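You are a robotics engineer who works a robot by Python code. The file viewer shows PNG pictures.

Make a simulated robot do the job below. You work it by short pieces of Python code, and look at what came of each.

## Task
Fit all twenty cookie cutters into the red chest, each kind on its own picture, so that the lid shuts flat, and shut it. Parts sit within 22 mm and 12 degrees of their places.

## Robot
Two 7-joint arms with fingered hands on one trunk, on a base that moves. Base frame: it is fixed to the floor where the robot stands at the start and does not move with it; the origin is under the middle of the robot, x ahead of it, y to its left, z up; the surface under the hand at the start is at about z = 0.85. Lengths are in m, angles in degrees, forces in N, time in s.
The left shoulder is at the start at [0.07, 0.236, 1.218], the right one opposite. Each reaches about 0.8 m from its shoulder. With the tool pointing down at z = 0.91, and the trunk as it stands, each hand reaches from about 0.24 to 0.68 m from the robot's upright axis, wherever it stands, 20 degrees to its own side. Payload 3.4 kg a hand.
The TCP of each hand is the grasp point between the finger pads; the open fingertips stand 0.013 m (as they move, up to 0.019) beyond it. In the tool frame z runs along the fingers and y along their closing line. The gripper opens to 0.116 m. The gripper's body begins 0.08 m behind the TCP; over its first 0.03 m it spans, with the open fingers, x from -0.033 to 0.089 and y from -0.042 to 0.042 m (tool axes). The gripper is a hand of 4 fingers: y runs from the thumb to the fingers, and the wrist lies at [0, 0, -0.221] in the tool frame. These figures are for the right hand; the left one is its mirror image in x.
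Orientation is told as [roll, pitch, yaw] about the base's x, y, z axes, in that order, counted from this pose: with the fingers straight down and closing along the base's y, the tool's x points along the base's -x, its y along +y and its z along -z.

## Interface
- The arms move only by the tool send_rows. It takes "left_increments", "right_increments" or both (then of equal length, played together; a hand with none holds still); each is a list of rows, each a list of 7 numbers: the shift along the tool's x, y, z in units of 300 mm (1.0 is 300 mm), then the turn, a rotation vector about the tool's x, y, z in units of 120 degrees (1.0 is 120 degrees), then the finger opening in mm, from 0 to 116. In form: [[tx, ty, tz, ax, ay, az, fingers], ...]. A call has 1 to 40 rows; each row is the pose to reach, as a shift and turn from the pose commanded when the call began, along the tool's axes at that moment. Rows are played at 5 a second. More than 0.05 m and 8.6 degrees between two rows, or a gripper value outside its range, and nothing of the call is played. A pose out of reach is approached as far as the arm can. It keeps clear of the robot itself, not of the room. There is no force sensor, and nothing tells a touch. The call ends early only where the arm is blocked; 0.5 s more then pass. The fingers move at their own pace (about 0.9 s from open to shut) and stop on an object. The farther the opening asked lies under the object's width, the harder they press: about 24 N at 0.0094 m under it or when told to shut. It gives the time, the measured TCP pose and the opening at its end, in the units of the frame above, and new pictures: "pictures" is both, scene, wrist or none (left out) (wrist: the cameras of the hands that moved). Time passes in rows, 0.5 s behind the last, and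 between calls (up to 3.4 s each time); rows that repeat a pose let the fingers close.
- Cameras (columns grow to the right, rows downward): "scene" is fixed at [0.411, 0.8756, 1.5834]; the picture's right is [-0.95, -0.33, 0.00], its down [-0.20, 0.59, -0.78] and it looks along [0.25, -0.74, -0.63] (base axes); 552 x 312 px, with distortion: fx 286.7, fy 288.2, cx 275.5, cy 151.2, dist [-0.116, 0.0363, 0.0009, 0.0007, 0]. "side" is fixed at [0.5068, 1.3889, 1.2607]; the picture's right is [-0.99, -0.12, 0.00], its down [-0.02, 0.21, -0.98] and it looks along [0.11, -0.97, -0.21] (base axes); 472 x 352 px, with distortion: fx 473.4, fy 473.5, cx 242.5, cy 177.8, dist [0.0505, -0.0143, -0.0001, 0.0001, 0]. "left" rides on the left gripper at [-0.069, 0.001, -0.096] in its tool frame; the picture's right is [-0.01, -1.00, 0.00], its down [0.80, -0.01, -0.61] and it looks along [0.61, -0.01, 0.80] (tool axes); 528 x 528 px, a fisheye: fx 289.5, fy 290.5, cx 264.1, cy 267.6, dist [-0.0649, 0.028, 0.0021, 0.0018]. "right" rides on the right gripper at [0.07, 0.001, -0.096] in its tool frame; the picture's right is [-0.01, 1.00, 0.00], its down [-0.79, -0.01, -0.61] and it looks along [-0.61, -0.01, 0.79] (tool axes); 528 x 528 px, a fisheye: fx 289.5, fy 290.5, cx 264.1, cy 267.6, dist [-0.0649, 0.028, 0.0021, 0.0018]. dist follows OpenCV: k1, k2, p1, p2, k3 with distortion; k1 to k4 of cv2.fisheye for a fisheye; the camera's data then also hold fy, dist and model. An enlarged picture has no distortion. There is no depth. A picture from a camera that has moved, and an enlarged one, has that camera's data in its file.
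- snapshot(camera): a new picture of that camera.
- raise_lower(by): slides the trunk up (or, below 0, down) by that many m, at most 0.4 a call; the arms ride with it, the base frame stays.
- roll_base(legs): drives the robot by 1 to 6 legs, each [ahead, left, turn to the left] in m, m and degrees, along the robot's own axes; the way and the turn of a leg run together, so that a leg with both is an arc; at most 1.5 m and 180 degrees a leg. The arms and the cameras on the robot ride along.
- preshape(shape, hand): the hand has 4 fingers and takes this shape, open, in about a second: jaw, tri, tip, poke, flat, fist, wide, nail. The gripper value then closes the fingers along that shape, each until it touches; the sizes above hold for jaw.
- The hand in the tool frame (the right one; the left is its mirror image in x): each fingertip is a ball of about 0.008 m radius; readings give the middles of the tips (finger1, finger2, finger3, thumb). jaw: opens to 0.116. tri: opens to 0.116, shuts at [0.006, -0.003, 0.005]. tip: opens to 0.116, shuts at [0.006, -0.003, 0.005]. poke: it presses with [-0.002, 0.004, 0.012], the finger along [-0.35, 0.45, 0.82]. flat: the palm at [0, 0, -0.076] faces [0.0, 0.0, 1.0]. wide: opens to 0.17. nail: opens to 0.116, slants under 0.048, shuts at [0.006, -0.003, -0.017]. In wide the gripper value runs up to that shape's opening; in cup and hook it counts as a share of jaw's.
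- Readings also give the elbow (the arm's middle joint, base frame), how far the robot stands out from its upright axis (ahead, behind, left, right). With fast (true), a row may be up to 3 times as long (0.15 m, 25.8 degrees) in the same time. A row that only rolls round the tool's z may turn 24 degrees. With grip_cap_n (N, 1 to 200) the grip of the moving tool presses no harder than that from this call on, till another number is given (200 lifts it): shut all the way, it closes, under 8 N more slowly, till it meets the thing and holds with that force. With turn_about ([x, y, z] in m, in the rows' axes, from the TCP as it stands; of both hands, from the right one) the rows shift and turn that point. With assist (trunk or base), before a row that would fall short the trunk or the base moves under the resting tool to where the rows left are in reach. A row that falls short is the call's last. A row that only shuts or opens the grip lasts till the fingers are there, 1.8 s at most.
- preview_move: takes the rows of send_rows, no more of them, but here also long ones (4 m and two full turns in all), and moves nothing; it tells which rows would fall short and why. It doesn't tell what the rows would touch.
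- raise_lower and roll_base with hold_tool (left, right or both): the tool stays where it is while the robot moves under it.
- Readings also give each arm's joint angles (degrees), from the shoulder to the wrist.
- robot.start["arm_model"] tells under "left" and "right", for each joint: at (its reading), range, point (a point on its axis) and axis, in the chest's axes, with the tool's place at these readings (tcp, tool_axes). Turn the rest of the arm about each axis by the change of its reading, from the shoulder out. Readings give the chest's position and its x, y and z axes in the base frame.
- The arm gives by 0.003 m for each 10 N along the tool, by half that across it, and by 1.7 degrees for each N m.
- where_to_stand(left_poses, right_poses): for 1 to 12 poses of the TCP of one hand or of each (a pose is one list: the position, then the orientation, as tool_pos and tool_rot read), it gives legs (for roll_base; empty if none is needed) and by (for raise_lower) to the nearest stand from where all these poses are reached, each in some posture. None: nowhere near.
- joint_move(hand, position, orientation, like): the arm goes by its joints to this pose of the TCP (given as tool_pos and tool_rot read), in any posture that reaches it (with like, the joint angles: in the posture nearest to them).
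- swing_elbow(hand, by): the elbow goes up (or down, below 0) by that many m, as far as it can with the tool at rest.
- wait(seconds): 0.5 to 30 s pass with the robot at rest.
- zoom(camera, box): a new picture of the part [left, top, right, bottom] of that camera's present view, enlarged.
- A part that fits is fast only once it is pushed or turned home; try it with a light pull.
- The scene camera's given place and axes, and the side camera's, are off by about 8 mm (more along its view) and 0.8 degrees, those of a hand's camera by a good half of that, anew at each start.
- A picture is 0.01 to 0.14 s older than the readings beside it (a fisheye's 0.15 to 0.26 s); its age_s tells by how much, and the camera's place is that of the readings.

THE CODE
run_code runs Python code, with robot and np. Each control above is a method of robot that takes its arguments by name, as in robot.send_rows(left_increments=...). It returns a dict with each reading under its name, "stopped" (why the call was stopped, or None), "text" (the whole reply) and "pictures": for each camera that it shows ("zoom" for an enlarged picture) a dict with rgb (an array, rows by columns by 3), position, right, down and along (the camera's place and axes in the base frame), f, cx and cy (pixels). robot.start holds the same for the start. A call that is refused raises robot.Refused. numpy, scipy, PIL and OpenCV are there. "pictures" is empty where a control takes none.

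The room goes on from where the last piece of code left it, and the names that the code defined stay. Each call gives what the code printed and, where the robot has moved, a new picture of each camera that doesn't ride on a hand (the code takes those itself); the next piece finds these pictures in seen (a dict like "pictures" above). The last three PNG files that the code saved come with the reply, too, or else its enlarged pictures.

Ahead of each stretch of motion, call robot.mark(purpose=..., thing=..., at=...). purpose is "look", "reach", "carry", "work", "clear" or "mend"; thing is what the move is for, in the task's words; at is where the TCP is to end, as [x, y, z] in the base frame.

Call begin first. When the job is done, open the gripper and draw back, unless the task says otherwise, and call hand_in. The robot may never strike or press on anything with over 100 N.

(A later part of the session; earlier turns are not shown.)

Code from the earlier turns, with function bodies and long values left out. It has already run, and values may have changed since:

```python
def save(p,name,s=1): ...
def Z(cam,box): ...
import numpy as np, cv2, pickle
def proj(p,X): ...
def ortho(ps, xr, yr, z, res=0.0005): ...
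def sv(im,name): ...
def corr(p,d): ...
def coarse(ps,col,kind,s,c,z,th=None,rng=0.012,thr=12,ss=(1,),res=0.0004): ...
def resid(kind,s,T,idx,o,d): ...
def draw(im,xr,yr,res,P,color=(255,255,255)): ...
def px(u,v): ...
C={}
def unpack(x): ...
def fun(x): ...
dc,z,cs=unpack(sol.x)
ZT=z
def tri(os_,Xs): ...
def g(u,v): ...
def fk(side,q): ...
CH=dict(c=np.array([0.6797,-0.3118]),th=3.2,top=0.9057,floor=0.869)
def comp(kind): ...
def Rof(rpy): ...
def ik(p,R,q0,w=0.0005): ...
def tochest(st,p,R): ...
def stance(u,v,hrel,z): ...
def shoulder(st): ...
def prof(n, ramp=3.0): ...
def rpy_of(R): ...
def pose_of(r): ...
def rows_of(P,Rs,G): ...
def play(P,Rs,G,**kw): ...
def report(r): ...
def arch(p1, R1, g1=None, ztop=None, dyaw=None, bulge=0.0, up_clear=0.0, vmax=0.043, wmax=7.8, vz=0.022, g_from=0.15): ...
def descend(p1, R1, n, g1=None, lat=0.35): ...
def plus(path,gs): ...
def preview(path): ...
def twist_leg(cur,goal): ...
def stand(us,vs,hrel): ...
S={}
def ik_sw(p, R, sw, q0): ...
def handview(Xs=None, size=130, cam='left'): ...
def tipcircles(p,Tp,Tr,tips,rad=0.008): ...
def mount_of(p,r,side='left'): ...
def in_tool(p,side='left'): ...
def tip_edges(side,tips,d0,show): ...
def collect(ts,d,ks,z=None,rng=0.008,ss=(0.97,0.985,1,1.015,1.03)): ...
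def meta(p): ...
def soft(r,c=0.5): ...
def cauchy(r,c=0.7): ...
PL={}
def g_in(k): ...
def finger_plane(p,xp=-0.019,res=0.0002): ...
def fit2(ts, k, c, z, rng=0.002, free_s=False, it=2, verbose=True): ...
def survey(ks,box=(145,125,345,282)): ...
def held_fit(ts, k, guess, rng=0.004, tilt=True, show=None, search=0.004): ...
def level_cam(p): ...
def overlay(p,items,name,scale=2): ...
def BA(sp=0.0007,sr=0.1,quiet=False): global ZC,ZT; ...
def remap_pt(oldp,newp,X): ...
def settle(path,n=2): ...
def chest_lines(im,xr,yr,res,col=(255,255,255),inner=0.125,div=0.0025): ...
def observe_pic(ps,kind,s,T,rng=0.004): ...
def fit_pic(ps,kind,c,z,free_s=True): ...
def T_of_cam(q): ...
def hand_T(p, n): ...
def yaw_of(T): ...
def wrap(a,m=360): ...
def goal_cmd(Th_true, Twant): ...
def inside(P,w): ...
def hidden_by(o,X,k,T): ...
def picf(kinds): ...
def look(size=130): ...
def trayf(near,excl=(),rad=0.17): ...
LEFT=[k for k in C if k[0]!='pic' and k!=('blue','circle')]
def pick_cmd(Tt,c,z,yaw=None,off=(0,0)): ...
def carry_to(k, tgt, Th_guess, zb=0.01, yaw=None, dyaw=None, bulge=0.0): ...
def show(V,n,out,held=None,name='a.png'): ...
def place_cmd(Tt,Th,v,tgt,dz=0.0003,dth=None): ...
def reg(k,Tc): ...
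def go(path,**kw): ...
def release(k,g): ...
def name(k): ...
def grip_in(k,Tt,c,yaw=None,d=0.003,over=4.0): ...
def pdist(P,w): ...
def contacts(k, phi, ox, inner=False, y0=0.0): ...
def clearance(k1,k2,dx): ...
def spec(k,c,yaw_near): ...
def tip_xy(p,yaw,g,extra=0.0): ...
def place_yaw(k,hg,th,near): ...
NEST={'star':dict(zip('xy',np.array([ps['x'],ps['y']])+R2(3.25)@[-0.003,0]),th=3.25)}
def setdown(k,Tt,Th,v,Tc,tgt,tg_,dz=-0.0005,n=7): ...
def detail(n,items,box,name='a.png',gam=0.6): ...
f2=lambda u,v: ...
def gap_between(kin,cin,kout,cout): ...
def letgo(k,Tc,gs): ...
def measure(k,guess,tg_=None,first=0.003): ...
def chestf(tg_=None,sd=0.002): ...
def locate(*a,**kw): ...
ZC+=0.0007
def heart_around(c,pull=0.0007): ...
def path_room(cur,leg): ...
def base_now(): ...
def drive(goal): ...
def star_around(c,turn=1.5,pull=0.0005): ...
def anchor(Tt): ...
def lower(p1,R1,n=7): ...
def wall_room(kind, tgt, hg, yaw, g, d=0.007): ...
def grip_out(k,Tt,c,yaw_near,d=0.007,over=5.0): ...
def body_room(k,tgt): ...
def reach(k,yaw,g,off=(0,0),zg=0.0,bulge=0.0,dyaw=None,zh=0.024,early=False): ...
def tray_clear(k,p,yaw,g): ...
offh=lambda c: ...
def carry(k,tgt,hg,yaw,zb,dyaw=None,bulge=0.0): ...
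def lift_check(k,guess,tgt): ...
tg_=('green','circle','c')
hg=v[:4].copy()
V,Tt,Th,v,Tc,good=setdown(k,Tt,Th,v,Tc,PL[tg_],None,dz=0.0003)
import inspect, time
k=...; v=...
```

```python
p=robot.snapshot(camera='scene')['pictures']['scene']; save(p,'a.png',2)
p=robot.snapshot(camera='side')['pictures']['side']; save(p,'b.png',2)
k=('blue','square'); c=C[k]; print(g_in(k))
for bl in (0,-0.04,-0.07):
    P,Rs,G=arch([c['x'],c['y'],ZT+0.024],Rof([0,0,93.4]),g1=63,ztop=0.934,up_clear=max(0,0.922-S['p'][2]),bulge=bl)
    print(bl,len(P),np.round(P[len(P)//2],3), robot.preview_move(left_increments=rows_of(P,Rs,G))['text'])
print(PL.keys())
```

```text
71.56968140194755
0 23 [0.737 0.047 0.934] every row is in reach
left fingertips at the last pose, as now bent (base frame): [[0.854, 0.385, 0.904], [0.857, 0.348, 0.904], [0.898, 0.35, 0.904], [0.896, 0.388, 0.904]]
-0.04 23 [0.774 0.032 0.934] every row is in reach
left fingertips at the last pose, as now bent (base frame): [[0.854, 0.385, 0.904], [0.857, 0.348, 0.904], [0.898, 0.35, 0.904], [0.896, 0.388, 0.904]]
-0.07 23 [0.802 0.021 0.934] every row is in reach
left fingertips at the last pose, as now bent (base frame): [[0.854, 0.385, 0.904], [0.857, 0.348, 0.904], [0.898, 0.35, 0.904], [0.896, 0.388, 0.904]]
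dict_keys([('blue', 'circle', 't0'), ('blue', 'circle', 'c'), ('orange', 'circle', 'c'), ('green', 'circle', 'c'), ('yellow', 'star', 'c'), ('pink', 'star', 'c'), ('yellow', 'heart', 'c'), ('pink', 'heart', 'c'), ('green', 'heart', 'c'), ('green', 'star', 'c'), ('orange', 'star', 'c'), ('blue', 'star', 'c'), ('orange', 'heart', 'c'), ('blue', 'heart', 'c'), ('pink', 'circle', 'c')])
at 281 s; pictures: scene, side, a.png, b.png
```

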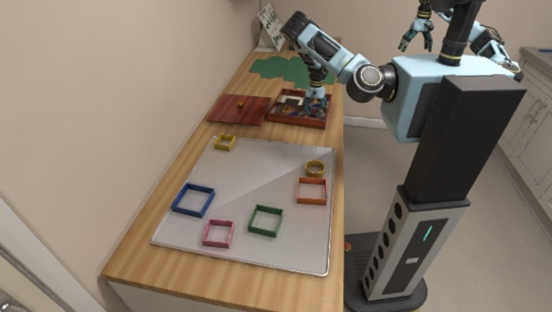

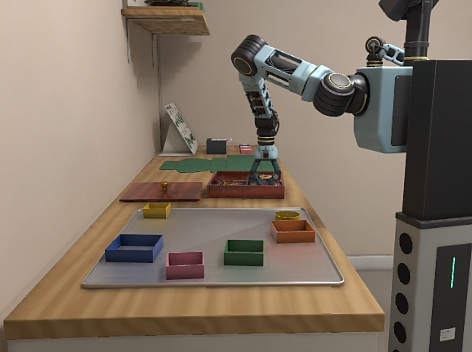

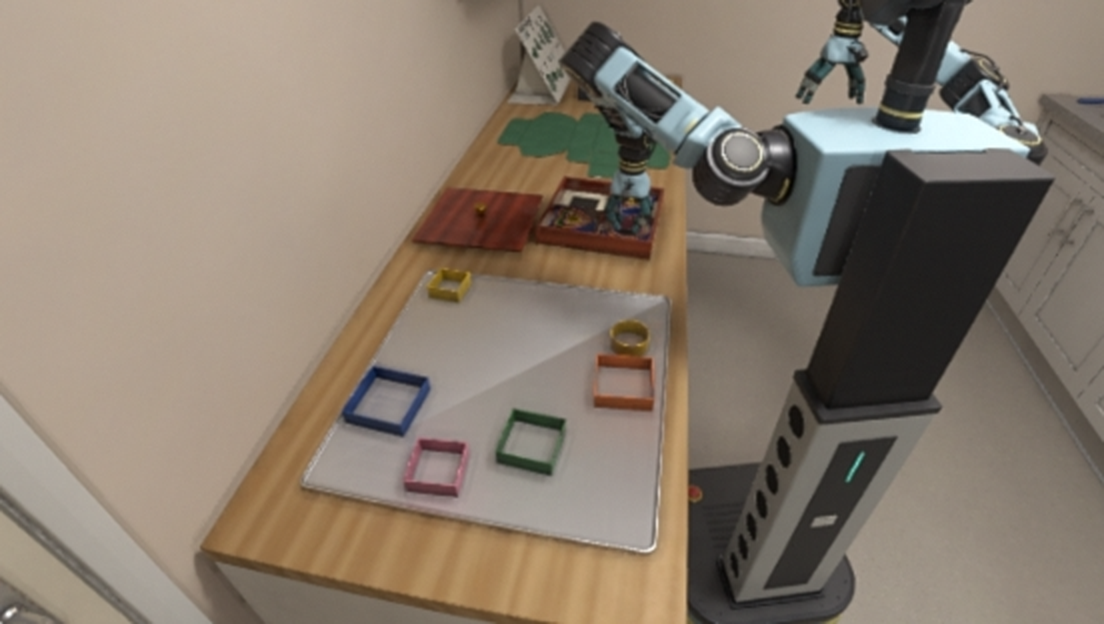

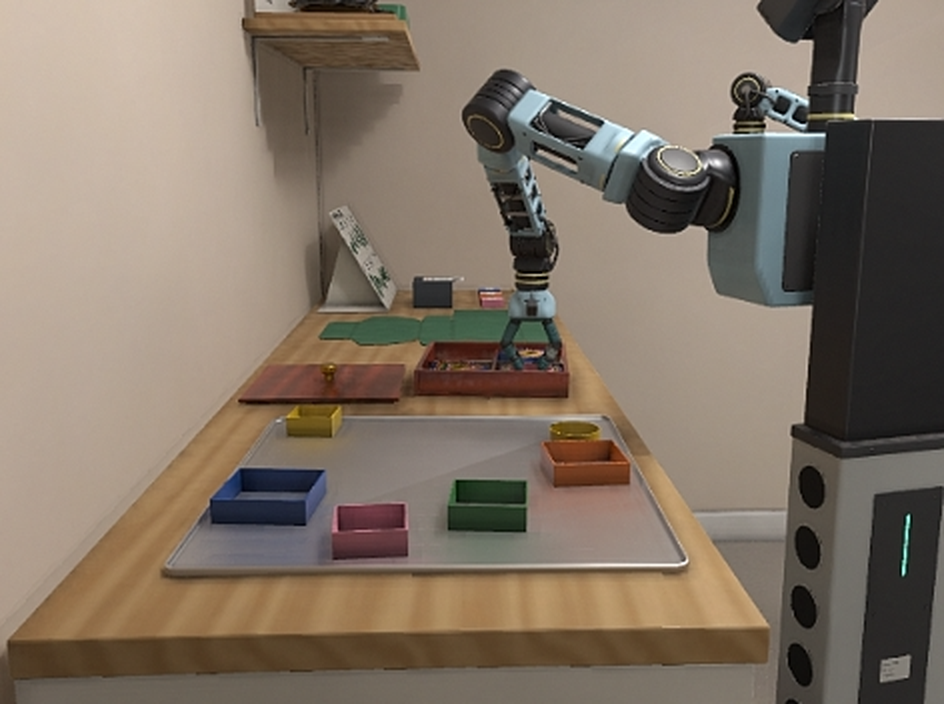

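```python
tg=C['pic','square']
P=[S['p']+[0,0,0.035],np.array([0.76,0.04,0.934]),np.array([c['x'],c['y'],0.934]),np.array([c['x'],c['y'],0.885]),np.array([c['x'],c['y'],0.94]),np.array([0.81,0.0,0.945]),np.array([tg['x'],tg['y'],0.945]),np.array([tg['x'],tg['y'],0.892])]
print(robot.preview_move(left_increments=rows_of(P,[Rof([0,0,93.3])]*len(P),[27]*len(P)))['text'])
print(body_room(k,dict(x=tg['x'],y=tg['y'],th=3.25)), comp('square'), wall_room('square',tg,np.array([0,0,0,0]),93.3,72,d=0.003))
for kk in ('circle','star','heart'):
    b=PL['blue',kk,'c']; print(kk,{a:np.round(v,4) for a,v in b.items()},C['pic',kk],comp(kk))
```

```text
every row is in reach
left fingertips at the last pose, as now bent (base frame): [[0.725, -0.361, 0.888], [0.728, -0.399, 0.888], [0.769, -0.397, 0.888], [0.767, -0.359, 0.888]]
[7.3 7.6 7.3 7.5] [ 0.74592305 -0.37818732] [np.float64(6.3), np.float64(9.3), np.float64(34.1), np.float64(34.2)]
Traceback (most recent call last):
  File "code86", line 7, in <module>
    b=PL['blue',kk,'c']; print(kk,{a:np.round(v,4) for a,v in b.items()},C['pic',kk],comp(kk))
                                     ~~~~~~~~^^^^^
numpy._core._exceptions._UFuncOutputCastingError: Cannot cast ufunc 'multiply' output from dtype('float64') to dtype('bool') with casting rule 'same_kind'
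at 281 s; pictures: scene, side
```

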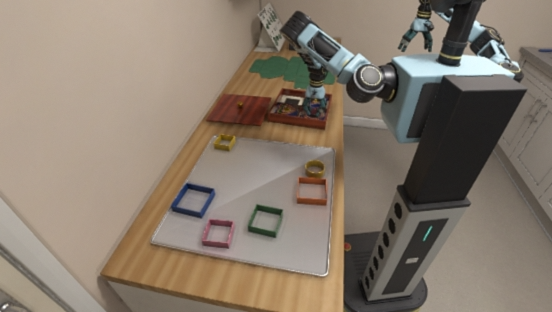

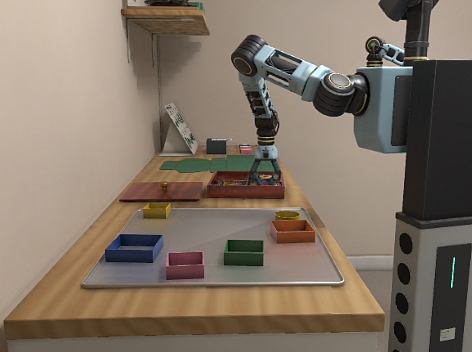

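```python
k=('blue','square')
Tt,out=reach(k,93.4,62.0,bulge=-0.03)
print(out[k])
```

```text
t 286.7 stopped=None pos [0.8755 0.3679 0.9089] rot [0.0, 0.2, 93.3] gap 61.6 | err mm [ 1.8 -0.3  1.5] deg [-0.2  -0.01 -0.1 ] | q [  66  110 -130   36  -30   66  -21] elbow z 1.232 chest z 1.217
t 287.2 stopped=None pos [0.8754 0.368  0.909 ] rot [0.0, 0.2, 93.3] gap 61.6 | err mm [ 1.7 -0.2  1.6] deg [-0.2  -0.01 -0.1 ] | q [  66  110 -130   36  -30   66  -21] elbow z 1.232 chest z 1.217
 hand true - commanded mm [ 1.7 -0.6  1.4] yaw -0.22
   (blue, square) [0.3 0.3] deg 0.0 good 151 of 151, 204 all; (pink, square) [-0. -0.] deg -0.0 good 69 of 70, 144 all
[[-0.0192, 0.0387, 0.0043], [0.0193, 0.0391, 0.0056], [0.0187, -0.0387, 0.0033], [-0.0195, -0.0386, 0.0046]]
{'x': np.float64(0.8740602312201534), 'y': np.float64(0.3685017089370052), 'th': np.float64(3.4673052333026106)}
at 287 s; pictures: scene, side, a.png
```

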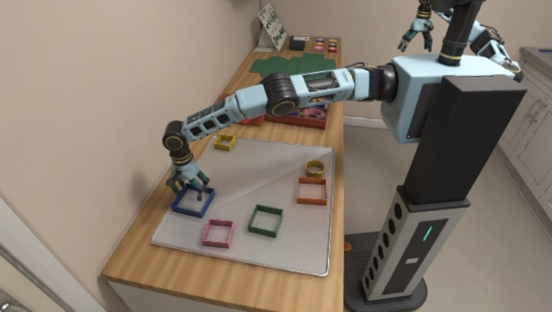

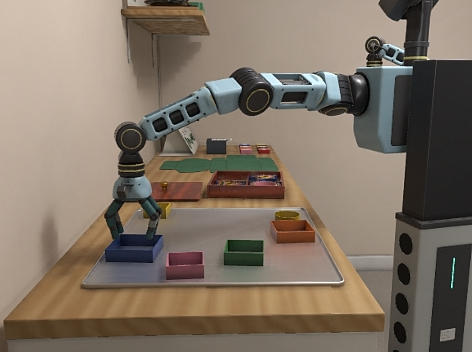

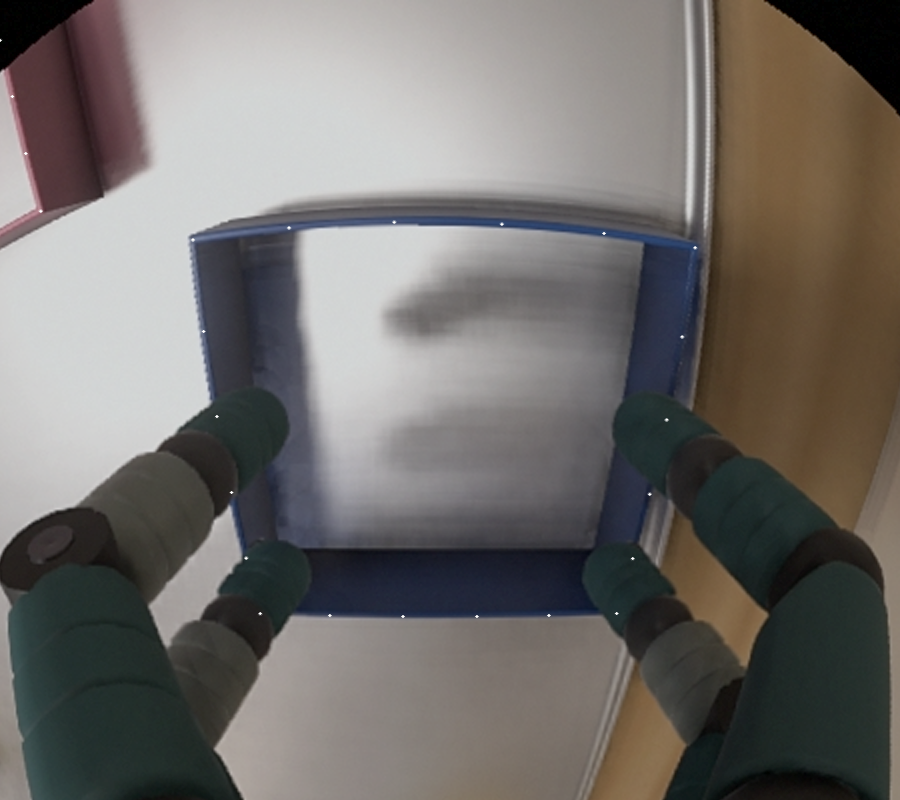

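```python
tgt=dict(x=0.7464,y=-0.3785,th=3.25); NEST['square']=tgt
grip_in(k,Tt,out[k],yaw=out[k]['th']+90,d=0.004,over=4.0)
v,good=lift_check(k,(0,0,-0.002,-90),tgt)
```

```text
t 289.2 stopped=None pos [0.8739 0.3672 0.8853] rot [0.1, 0.0, 93.7] gap 72.1 | err mm [ 1.6 -1.9  2.3] deg [-0.01  0.1   0.01] | q [  76  108 -141   32  -28   65  -22] elbow z 1.213 chest z 1.217
expected 71.6 [[-0.0187, 0.043, 0.005], [0.0192, 0.0436, 0.0049], [0.0188, -0.0444, 0.005], [-0.0194, -0.0436, 0.0051]]
t 290.5 stopped=None pos [0.8745 0.3705 0.9021] rot [0.1, 0.1, 93.7] gap 71.8 | err mm [ 2.2  1.4 -0.9] deg [-0.11  0.09  0.01] | q [  68  110 -132   35  -29   66  -21] elbow z 1.227 chest z 1.217
held ('blue', 'square') xyz mm [ 0.9 -0.3 -1.4] yaw -90.2 tilt 0.3 -0.3 good 0.68
at 291 s; pictures: scene, side, a.png
```

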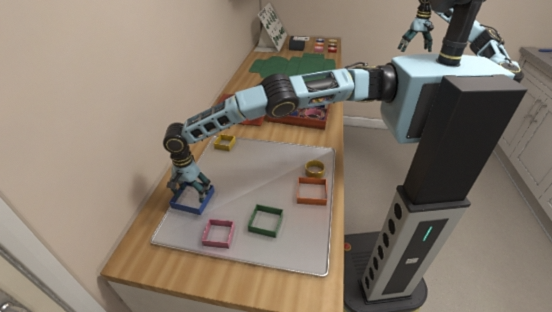

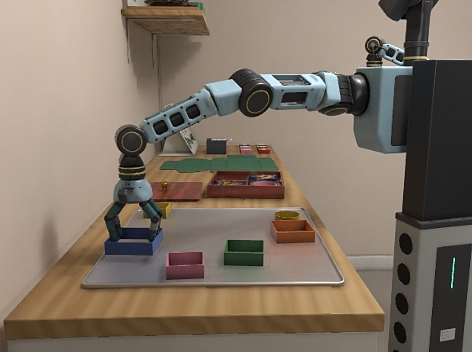

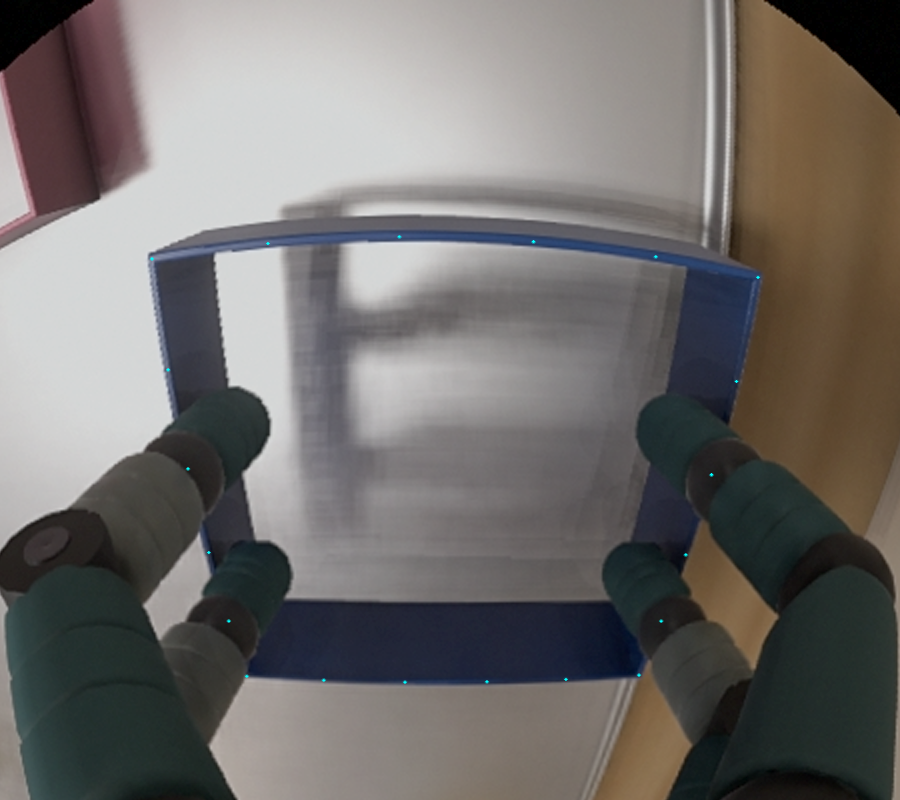

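```python
hg=v[:4].copy(); yw=place_yaw(k,hg,3.25,93.3); print(yw)
carry(k,tgt,hg,yw,0.043,bulge=0.03)
V,Tt,Th,v,Tc,good=measure(k,tuple(hg))
```

```text
93.46140231358072
t 297.1 stopped=None pos [ 0.7465 -0.3814  0.9346] rot [0.0, 0.0, 93.1] gap 76.7 | err mm [ 0.4 -2.  -0.1] deg [ 0.    0.   -0.36] | q [  66   30  -40   43 -132   98   70] elbow z 1.137 chest z 1.216
t 297.6 stopped=None pos [ 0.7465 -0.3792  0.937 ] rot [0.0, 0.0, 93.1] gap 76.7 | err mm [0.4 0.2 2.3] deg [ 0.    0.   -0.36] | q [  66   30  -40   43 -132   98   70] elbow z 1.136 chest z 1.216
held ('blue', 'square') xyz mm [-153.5    7.    -1.2] yaw -90.8 tilt 0.0 0.0 good 0.00
 hand true - commanded mm [-0.4 -0.3  0.1] yaw -0.35
   (pic, circle) [-0.1 -0. ] deg 0.0 good 8 of 12, 96 all; (pic, square) [-0.2 -0. ] deg -0.1 good 140 of 140, 140 all; (blue, circle, c) [-0.1  0.5] deg 0.0 good 42 of 42, 96 all; (orange, circle, c) [-0.2  0.6] deg 0.0 good 36 of 42, 96 all; (green, circle, c) [-0.   0.3] deg -0.0 good 42 of 42, 96 all; (yellow, star, c) [-0.  0.] deg 0.0 good 50 of 50, 50 all; (pink, star, c) [-0. -0.] deg -0.0 good 74 of 75, 80 all; (pink, heart, c) [-3.3 -0.2] deg -0.7 good 8 of 8, 64 all; (green, heart, c) [0.9 1.8] deg -2.3 good 38 of 38, 92 all; (green, star, c) [-0.1 -0. ] deg -0.1 good 90 of 94, 110 all; (orange, star, c) [-0.1  0. ] deg -0.1 good 98 of 99, 140 all; (blue, star, c) [ 1.4 -1.2] deg -0.2 good 104 of 115, 170 all; (orange, heart, c) [-0.1 -2.3] deg 0.7 good 66 of 66, 120 all; (blue, heart, c) [ 0.  -0.1] deg 0.1 good 80 of 80, 148 all; (pink, circle, c) [-0.2  0.3] deg -0.0 good 44 of 44, 96 all
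held rim in base [ 0.747  -0.5333  0.9338] yaw 2.3 above seat mm 43.6
at 298 s; pictures: scene, side, a.png
```

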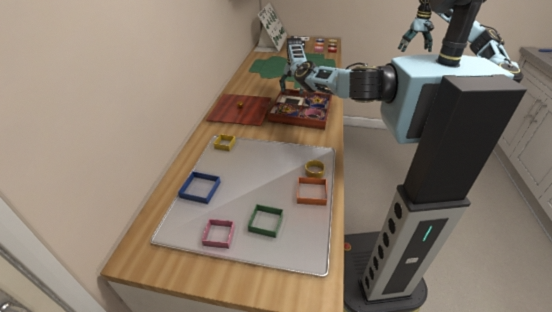

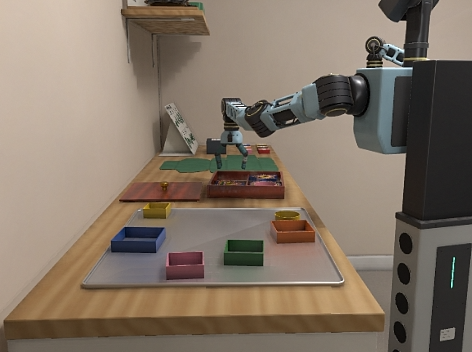

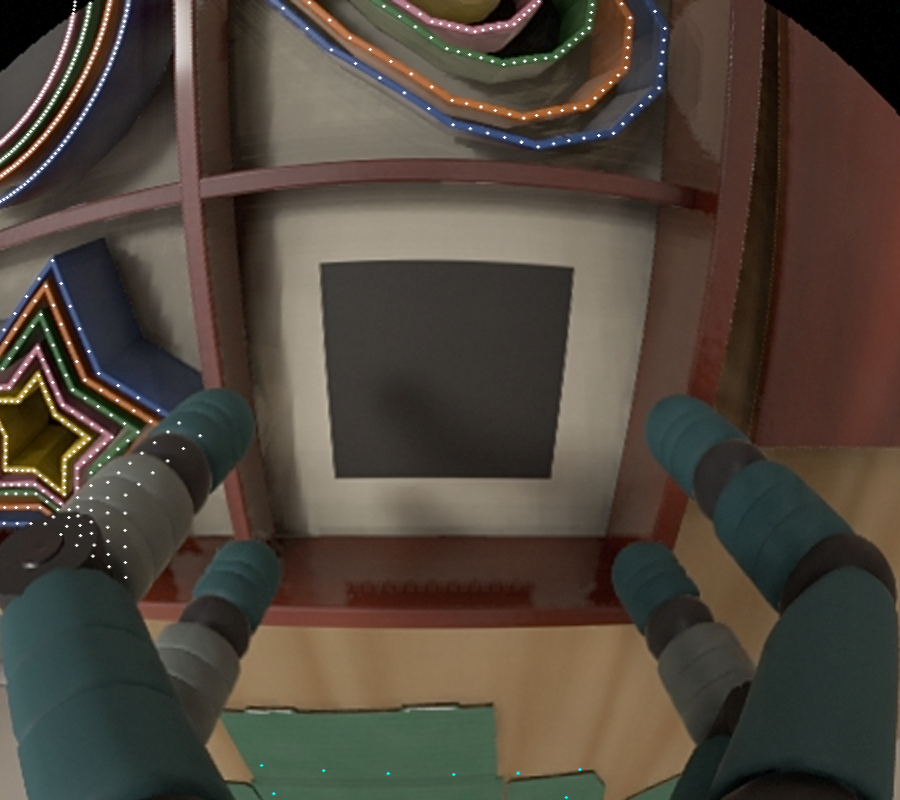

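```python
print(list(dc.keys()))
ps=[]
for cam in ('scene','side'):
    p=robot.snapshot(camera=cam)['pictures'][cam]
    uv=proj(corr(p,dc[cam]),np.array([[0.876,0.32,0.875]]))[0]; print(cam,uv)
    w=40 if cam=='scene' else 48
    z=Z(cam,[uv[0]-w,uv[1]-w*0.7,uv[0]+w,uv[1]+w*0.7]); save(z,cam+'z.png',1.5); ps.append(corr(z,dc[cam]))
o=ortho([ps[0]],(0.78,0.98),(0.22,0.42),ZT,res=0.0004); sv(o,'a.png')
b=coarse([ps[0]],*k,C[k]['s'],(0.876,0.32),ZT,3.4,rng=0.025,thr=12); print(b)
```

```text
['scene', 'left', 'right', 'left_tip', 'right_tip']
scene [199.9330339  188.47551068]
Traceback (most recent call last):
  File "code90", line 6, in <module>
    uv=proj(corr(p,dc[cam]),np.array([[0.876,0.32,0.875]]))[0]; print(cam,uv)
                   ~~^^^^^
KeyError: 'side'
at 298 s; pictures: scenez.png
```

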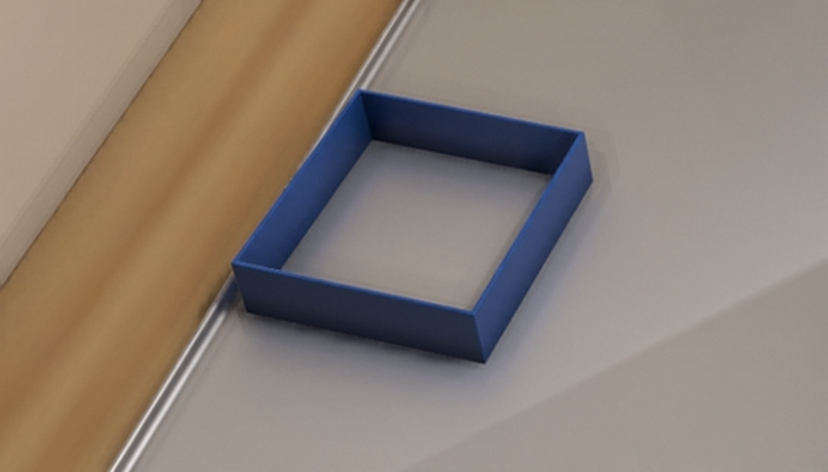

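```python
o=ortho([ps[0]],(0.78,0.98),(0.22,0.42),ZT,res=0.0004); sv(o,'a.png')
b=coarse([ps[0]],*k,C[k]['s'],(0.876,0.32),ZT,3.4,rng=0.025,thr=12); print(b)
print(robot.start['arm_model']['left'])
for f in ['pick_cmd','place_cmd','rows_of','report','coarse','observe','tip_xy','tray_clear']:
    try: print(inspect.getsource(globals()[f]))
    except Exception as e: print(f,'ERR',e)
P,Rs,G=arch(np.r_[0.876,0.32,0.91],Rof([0,0,93.3]),ztop=0.945)
print(np.round(P,3))
```

```text
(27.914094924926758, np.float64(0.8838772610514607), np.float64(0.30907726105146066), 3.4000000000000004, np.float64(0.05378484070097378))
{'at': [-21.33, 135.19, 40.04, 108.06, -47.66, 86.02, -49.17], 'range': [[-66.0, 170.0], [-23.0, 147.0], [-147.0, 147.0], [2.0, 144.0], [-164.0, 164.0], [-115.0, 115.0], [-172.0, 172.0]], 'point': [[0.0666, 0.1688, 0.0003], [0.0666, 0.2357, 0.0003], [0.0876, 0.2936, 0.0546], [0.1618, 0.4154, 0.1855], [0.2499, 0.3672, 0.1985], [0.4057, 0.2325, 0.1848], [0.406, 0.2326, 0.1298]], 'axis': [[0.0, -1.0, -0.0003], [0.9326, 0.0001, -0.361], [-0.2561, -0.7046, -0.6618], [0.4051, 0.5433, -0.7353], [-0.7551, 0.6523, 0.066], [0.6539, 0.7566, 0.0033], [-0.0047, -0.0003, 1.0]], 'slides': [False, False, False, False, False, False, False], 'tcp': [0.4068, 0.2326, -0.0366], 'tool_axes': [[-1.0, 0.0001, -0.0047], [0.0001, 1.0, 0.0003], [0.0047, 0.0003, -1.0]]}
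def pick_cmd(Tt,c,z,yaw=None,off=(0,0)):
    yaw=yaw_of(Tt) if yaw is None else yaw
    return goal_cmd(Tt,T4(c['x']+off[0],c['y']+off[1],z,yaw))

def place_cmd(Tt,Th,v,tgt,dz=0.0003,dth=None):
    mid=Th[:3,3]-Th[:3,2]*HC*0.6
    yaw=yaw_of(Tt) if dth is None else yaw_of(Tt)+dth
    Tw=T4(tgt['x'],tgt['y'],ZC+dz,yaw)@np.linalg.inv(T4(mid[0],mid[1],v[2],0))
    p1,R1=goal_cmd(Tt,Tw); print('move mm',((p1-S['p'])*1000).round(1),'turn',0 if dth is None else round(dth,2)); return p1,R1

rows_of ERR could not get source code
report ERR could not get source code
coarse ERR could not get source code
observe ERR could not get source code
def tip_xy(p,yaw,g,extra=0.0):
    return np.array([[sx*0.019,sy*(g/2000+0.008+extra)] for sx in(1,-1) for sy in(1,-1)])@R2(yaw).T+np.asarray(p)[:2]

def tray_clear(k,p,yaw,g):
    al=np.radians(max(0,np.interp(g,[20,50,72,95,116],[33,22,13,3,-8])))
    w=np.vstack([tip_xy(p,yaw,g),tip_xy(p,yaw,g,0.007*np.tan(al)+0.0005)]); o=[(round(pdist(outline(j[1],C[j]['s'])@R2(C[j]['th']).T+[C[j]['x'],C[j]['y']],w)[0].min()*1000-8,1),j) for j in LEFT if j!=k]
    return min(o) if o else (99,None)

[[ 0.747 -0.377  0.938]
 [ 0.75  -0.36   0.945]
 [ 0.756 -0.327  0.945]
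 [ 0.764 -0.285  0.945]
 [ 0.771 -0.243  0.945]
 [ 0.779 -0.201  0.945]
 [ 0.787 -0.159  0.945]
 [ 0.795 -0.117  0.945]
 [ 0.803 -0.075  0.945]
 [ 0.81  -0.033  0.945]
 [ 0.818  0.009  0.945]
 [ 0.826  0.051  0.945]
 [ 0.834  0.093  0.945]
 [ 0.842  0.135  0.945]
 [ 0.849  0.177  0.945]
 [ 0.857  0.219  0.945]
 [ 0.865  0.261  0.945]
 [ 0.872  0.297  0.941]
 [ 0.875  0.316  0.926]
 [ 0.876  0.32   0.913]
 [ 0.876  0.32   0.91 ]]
at 298 s; pictures: a.png
```

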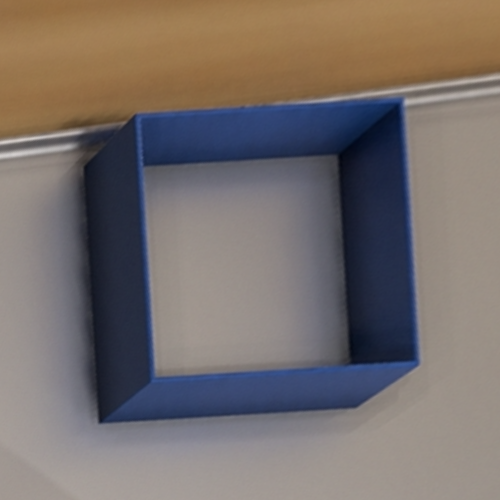

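```python
import linecache
keys=sorted([a for a in linecache.cache if a.startswith('code')],key=lambda a:int(a[4:]))
print(keys)
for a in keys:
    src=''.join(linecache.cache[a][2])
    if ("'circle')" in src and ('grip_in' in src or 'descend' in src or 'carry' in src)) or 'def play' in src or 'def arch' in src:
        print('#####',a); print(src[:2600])
```

```text
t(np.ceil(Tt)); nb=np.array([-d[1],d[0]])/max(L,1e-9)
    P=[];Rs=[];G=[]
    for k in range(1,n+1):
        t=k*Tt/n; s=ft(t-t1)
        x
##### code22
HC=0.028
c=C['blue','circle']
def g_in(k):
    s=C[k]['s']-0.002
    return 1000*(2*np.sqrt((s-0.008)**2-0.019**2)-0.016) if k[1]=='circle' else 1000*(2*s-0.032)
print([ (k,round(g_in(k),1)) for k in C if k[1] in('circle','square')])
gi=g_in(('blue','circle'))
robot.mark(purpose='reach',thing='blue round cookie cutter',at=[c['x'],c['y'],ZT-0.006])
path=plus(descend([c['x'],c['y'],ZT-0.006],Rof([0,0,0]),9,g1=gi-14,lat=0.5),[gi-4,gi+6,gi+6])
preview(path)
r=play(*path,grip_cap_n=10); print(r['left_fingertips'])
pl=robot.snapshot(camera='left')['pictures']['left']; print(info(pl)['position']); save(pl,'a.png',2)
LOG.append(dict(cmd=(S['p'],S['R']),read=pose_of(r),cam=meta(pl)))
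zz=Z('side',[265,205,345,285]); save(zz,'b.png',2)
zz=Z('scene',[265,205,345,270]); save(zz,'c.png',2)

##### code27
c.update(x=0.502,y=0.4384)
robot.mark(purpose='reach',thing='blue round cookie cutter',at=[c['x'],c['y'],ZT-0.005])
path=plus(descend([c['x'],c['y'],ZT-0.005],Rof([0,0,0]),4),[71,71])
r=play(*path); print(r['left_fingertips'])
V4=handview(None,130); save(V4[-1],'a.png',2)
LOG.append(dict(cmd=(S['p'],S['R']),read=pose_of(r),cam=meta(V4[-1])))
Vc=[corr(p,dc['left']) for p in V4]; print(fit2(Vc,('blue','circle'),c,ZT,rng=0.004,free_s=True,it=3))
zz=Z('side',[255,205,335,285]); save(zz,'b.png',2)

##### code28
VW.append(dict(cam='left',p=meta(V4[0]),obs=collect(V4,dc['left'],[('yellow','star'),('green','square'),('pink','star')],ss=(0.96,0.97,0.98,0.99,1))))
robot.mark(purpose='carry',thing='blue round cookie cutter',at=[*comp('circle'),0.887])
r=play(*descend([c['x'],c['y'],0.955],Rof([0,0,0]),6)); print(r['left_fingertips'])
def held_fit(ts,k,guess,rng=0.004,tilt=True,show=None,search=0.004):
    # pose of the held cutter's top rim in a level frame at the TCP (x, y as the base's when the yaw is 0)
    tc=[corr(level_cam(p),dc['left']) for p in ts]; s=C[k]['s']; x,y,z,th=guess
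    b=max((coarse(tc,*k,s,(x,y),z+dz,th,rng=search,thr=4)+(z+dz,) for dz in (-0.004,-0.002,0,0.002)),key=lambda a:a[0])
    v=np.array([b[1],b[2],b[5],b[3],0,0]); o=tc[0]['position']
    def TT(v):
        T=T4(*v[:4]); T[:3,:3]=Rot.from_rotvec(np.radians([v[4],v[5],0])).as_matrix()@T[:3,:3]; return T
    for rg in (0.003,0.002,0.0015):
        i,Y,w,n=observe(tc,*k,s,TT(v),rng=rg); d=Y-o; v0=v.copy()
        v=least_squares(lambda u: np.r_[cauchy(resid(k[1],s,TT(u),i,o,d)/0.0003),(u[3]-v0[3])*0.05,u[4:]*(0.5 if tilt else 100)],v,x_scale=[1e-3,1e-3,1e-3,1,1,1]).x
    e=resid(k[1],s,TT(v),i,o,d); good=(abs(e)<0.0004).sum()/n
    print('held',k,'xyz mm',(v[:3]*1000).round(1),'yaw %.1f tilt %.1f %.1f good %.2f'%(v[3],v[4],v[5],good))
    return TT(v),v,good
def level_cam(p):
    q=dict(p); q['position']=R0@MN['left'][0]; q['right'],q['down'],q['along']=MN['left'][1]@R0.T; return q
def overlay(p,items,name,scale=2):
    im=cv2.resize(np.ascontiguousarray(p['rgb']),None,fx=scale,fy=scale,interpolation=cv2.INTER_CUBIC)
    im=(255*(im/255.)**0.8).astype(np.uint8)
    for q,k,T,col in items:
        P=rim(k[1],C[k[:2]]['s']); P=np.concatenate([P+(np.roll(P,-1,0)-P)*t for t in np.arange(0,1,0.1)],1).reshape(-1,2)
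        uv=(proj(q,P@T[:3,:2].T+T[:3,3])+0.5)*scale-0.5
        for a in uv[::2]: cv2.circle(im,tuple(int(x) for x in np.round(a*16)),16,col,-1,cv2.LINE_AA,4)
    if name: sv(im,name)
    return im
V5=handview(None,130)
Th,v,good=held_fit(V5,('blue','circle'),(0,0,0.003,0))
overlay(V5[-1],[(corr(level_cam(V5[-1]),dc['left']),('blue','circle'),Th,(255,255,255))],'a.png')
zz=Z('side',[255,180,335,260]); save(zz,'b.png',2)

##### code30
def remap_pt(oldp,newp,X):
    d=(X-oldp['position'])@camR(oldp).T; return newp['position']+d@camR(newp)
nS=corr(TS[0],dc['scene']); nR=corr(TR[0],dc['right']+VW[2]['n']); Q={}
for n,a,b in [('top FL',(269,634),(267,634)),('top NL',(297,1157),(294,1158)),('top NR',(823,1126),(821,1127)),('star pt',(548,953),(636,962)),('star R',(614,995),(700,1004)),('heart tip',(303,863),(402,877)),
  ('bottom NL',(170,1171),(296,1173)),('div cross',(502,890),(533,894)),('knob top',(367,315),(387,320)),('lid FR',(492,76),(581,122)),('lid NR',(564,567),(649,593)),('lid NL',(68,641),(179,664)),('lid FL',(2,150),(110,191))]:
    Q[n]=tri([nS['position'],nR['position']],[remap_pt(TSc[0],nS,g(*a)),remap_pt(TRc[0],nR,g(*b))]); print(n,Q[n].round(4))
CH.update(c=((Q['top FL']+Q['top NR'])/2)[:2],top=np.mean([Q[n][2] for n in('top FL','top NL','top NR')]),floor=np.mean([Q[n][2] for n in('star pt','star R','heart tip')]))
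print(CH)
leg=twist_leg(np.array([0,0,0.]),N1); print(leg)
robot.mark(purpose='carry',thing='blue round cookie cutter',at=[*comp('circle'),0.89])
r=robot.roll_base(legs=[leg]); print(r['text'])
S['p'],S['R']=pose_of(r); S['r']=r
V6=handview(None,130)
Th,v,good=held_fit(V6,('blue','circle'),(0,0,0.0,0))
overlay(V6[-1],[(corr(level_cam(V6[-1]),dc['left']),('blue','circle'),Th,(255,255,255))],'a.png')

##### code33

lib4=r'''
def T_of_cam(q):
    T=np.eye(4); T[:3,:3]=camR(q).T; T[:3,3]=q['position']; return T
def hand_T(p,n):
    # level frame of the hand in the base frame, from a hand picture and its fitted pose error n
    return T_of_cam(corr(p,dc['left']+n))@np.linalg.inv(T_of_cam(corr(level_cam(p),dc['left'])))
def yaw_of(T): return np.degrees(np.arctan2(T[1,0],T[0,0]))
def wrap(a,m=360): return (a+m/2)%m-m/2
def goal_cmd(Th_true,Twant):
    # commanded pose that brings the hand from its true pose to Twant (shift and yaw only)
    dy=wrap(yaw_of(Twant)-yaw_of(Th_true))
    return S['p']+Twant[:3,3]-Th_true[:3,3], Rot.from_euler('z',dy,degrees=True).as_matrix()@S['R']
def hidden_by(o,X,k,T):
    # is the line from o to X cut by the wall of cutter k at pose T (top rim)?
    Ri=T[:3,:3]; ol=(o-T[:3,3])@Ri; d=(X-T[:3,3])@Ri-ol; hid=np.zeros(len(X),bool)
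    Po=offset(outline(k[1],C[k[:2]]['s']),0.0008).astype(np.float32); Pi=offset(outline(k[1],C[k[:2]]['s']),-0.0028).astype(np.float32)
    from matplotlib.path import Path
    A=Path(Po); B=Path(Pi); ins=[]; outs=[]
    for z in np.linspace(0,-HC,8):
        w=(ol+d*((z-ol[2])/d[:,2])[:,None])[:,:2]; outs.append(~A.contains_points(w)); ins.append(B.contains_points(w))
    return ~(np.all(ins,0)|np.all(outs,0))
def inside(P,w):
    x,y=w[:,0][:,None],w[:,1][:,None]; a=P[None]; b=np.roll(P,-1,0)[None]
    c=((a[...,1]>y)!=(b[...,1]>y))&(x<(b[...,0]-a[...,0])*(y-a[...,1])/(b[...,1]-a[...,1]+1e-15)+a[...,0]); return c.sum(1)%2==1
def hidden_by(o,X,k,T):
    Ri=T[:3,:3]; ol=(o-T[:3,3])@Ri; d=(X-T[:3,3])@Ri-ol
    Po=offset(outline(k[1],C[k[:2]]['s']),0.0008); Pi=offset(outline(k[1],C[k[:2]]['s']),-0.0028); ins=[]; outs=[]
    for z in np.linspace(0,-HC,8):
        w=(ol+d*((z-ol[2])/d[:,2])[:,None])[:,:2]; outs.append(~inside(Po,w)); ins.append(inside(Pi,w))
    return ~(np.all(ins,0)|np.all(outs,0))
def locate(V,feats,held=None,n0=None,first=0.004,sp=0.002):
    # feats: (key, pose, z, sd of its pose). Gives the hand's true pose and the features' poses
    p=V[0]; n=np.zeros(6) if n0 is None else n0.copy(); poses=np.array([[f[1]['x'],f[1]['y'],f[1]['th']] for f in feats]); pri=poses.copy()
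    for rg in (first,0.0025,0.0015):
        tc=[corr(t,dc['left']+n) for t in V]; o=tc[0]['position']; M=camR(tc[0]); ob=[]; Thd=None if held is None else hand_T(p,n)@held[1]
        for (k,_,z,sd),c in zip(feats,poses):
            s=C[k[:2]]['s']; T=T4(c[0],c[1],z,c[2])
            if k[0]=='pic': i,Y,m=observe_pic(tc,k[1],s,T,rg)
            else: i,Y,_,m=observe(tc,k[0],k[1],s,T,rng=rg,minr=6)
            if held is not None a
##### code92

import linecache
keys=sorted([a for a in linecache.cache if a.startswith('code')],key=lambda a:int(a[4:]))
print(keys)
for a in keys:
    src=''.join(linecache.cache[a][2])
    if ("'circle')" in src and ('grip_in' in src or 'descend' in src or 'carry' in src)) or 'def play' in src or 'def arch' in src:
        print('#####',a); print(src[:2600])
at 298 s; pictures: none, as the robot has not moved
```

```python
C[k].update(x=0.8839,y=0.3091,th=3.4); 
if k not in LEFT: LEFT.append(k)
src=inspect.getsource(reach).replace("early=False):","early=False,purpose='reach'):").replace("purpose='reach',thing","purpose=purpose,thing").replace("(k,c,ZT,0.001)","(k,c,ZT,0.002)")
exec(src)
def g_diag(k): return 1000*(2*(np.sqrt(2)*(C[k]['s']-0.002-0.008)-0.019)-0.016)
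print([(j,round(g_diag(j),1)) for j in LEFT if j[1]=='square'])
print(robot.wait.__doc__ if False else S['r']['left joints allow a turn about the tool\'s z of'])
for yw in (48.4,138.4):
    P,Rs,G=arch([C[k]['x'],C[k]['y'],ZT+0.024],Rof([0,0,yw]),ztop=0.935,bulge=-0.04)
    print(yw,robot.preview_move(left_increments=rows_of(P,Rs,G))['text'][:80])
Tt,out=reach(k,138.4,52.0,bulge=-0.04,purpose='mend')
print(out[k], S['r']['left joints allow a turn about the tool\'s z of'])
```

```text
[(('yellow', 'square'), np.float64(14.0)), (('pink', 'square'), np.float64(27.9)), (('green', 'square'), np.float64(42.0)), (('orange', 'square'), np.float64(56.1)), (('blue', 'square'), np.float64(69.8))]
Traceback (most recent call last):
  File "code95", line 8, in <module>
    print(robot.wait.__doc__ if False else S['r']['left joints allow a turn about the tool\'s z of'])
                                           ~~~~~~^^^^^^^^^^^^^^^^^^^^^^^^^^^^^^^^^^^^^^^^^^^^^^^^^^^
KeyError: "left joints allow a turn about the tool's z of"
at 298 s; pictures: none, as the robot has not moved
```

```python
def turnroom(): print([l for l in S['r']['text'].splitlines() if 'allow a turn' in l and l.startswith('left')])
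turnroom()
for yw in (48.4,138.4):
    P,Rs,G=arch([C[k]['x'],C[k]['y'],ZT+0.024],Rof([0,0,yw]),ztop=0.935,bulge=-0.04)
    print(yw,robot.preview_move(left_increments=rows_of(P,Rs,G))['text'][:80])
Tt,out=reach(k,138.4,52.0,bulge=-0.04,purpose='mend')
print(out[k]); turnroom()
```

```text
[]
48.4 every row is in reach
left fingertips at the last pose, as now bent (base frame)
138.4 every row is in reach
left fingertips at the last pose, as now bent (base frame)
t 303.1 stopped=None pos [0.8867 0.3088 0.9086] rot [0.1, -0.1, 138.2] gap 52.1 | err mm [ 2.8 -0.3  1.2] deg [-0.01  0.14 -0.2 ] | q [  38  111 -109   51  -24   59   30] elbow z 1.267 chest z 1.215
t 303.6 stopped=None pos [0.8867 0.3087 0.9085] rot [0.2, -0.1, 138.1] gap 52.1 | err mm [ 2.8 -0.4  1.1] deg [-0.08  0.21 -0.3 ] | q [  38  111 -109   51  -24   59   30] elbow z 1.267 chest z 1.215
 hand true - commanded mm [ 1.4 -0.5  0.9] yaw -0.24
   (blue, square) [0.8 0.4] deg 0.1 good 157 of 158, 204 all
[[-0.0186, 0.0333, 0.0048], [0.0194, 0.0338, 0.0052], [0.0184, -0.0347, 0.0057], [-0.0192, -0.0339, 0.0056]]
{'x': np.float64(0.8847138652777208), 'y': np.float64(0.3095482467023919), 'th': np.float64(3.4975840707676635)}
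[]
at 304 s; pictures: scene, side, a.png
```

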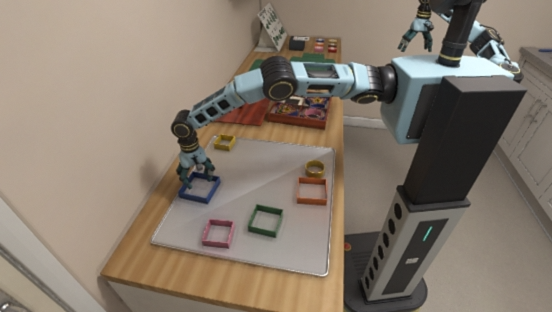

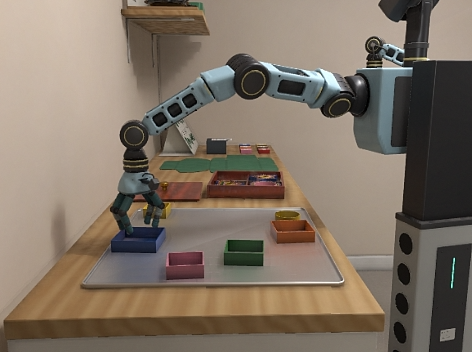

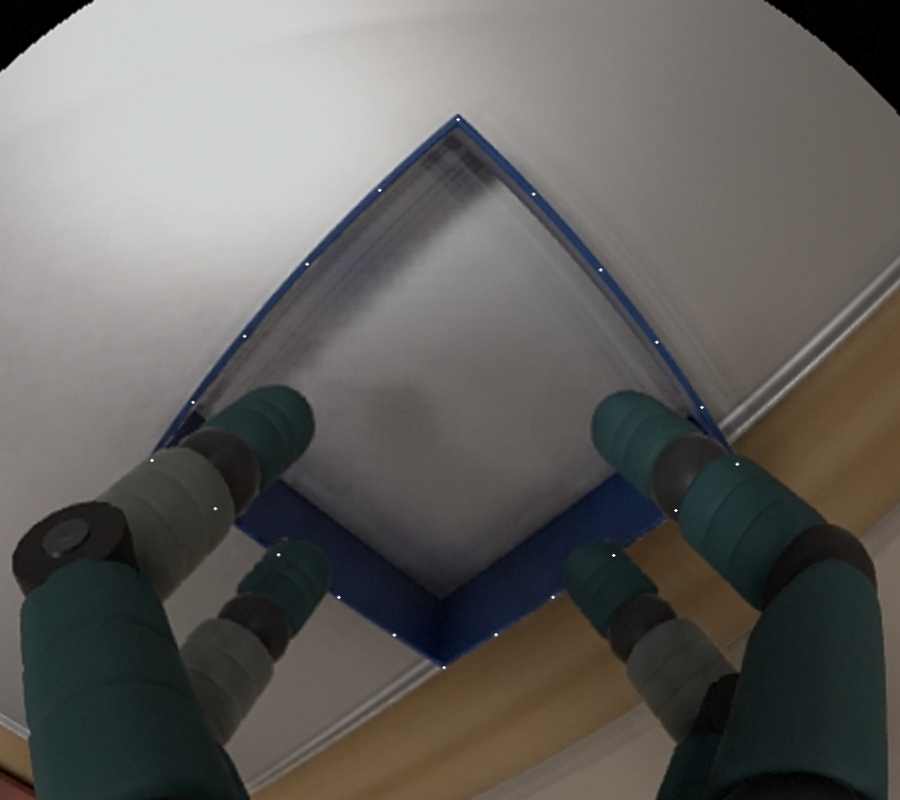

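```python
def grip_diag(k,Tt,c,yaw_near,d,gcmd):
    yaw=yaw_near+wrap(c['th']+45-yaw_near,90)
    p1,R1=pick_cmd(Tt,c,ZT+0.005-d,yaw)
    r=play(*plus(descend(p1,R1,5),[gcmd])); print('expected under',round(g_diag(k),1),r['left_fingertips'])
    assert r['left_finger_gap']*1000<S['g']-1.5
    LEFT.remove(k)
grip_diag(k,Tt,out[k],138.4,0.009,72.0)
v,good=lift_check(k,(0,0,0.003,-135),tgt); print(S['r']['left_fingertips'])
```

```text
t 306.1 stopped=None pos [0.8848 0.3104 0.8796] rot [-0.2, -0.1, 138.6] gap 67.6 | err mm [1.4 0.4 1. ] deg [ 0.22 -0.06 -0.14] | q [  40  107 -115   49  -20   56   29] elbow z 1.248 chest z 1.215
expected under 69.8 [[-0.0182, 0.0418, 0.0047], [0.0184, 0.0408, 0.0048], [0.019, -0.0416, 0.0037], [-0.0183, -0.0433, 0.0037]]
t 307.4 stopped=None pos [0.8867 0.3098 0.9001] rot [-0.1, 0.0, 138.6] gap 67.7 | err mm [ 3.3 -0.2  1.5] deg [ 0.08 -0.07 -0.14] | q [  38  110 -110   51  -22   58   30] elbow z 1.263 chest z 1.215
held ('blue', 'square') xyz mm [0.  0.2 4. ] yaw -134.9 tilt 0.2 -1.5 good 0.59
[[-0.0185, 0.0418, 0.0038], [0.0191, 0.0421, 0.0047], [0.0193, -0.0424, 0.0049], [-0.0175, -0.0422, 0.0042]]
at 307 s; pictures: scene, side, a.png
```

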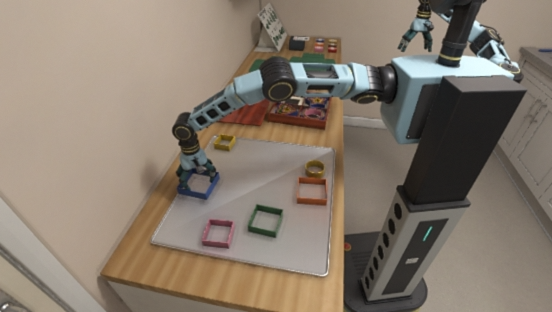

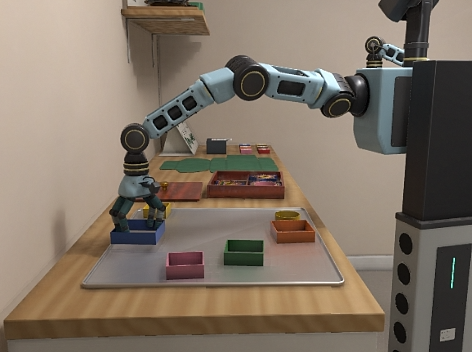

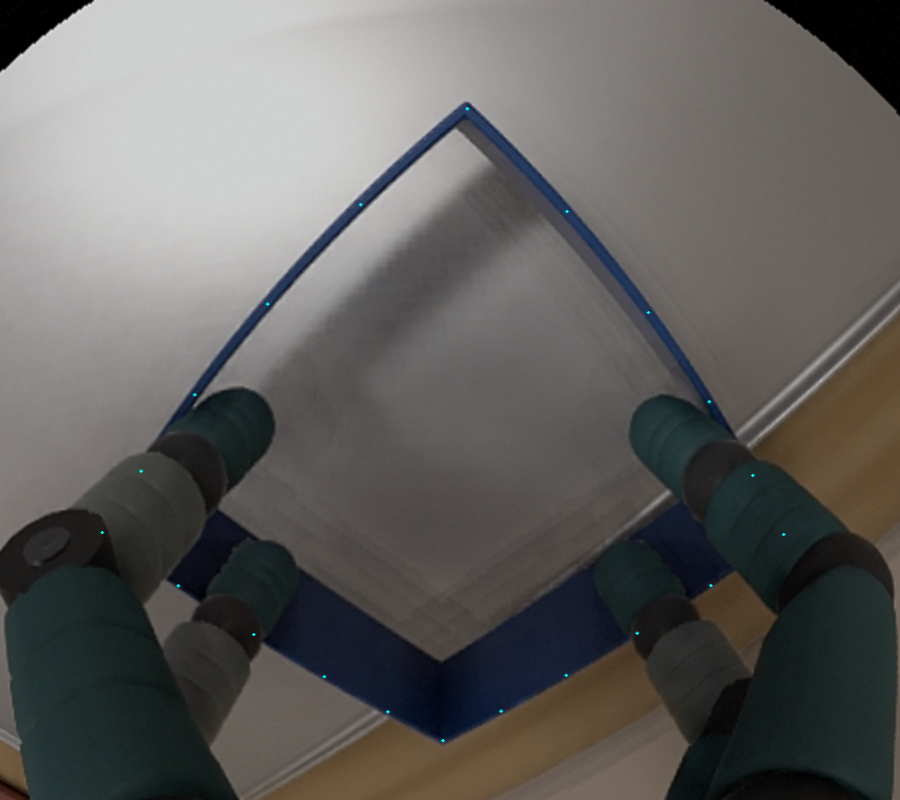

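```python
src=inspect.getsource(carry).replace("bulge=0.0):","bulge=0.0,vmax=0.043):").replace("dyaw=dyaw,bulge=bulge)","dyaw=dyaw,bulge=bulge,vmax=vmax)"); exec(src)
hg=v[:4].copy(); yw=place_yaw(k,hg,3.25,138.4); print(yw)
carry(k,tgt,hg,yw,0.044,bulge=0.0,vmax=0.033)
V,Tt,Th,v,Tc,good=measure(k,tuple(hg))
```

```text
138.1182789600893
t 315.6 stopped=None pos [ 0.7464 -0.3786  0.9306] rot [-0.2, 0.4, 138.1] gap 70.5 | err mm [-0.2 -0.3  0.3] deg [-0.12 -0.43 -0.02] | q [  72   34  -59   43 -115   92  119] elbow z 1.154 chest z 1.218
t 316.1 stopped=None pos [ 0.7463 -0.3787  0.9306] rot [-0.2, 0.4, 138.1] gap 70.5 | err mm [-0.3 -0.4  0.3] deg [-0.12 -0.43 -0.02] | q [  72   34  -59   43 -115   92  119] elbow z 1.154 chest z 1.218
held ('blue', 'square') xyz mm [-0.1  0.1  2.2] yaw -134.6 tilt 0.0 -1.0 good 0.62
 hand true - commanded mm [-0.7 -0.  -0.4] yaw -0.07
   (pic, square) [-0.4  0. ] deg -0.1 good 140 of 140, 140 all; (yellow, star, c) [-0.3  0.2] deg -0.1 good 50 of 50, 50 all; (pink, star, c) [-0.2  0.2] deg -0.1 good 78 of 79, 80 all; (yellow, heart, c) [-0.2  0.2] deg -0.0 good 34 of 34, 34 all; (pink, heart, c) [-3.4 -0.2] deg -1.2 good 64 of 64, 64 all; (green, heart, c) [0.8 1.8] deg -2.0 good 70 of 73, 92 all; (green, star, c) [-0.1  0.3] deg -0.2 good 105 of 105, 110 all; (orange, star, c) [-0.1  0.2] deg -0.1 good 111 of 111, 140 all; (blue, star, c) [ 1.7 -1.2] deg 0.1 good 133 of 133, 170 all; (orange, heart, c) [ 0.  -2.1] deg 0.8 good 101 of 101, 120 all; (blue, heart, c) [0.1 0. ] deg 0.1 good 133 of 133, 148 all
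held rim in base [ 0.7459 -0.3785  0.9321] yaw 3.5 above seat mm 41.8
at 316 s; pictures: scene, side, a.png
```

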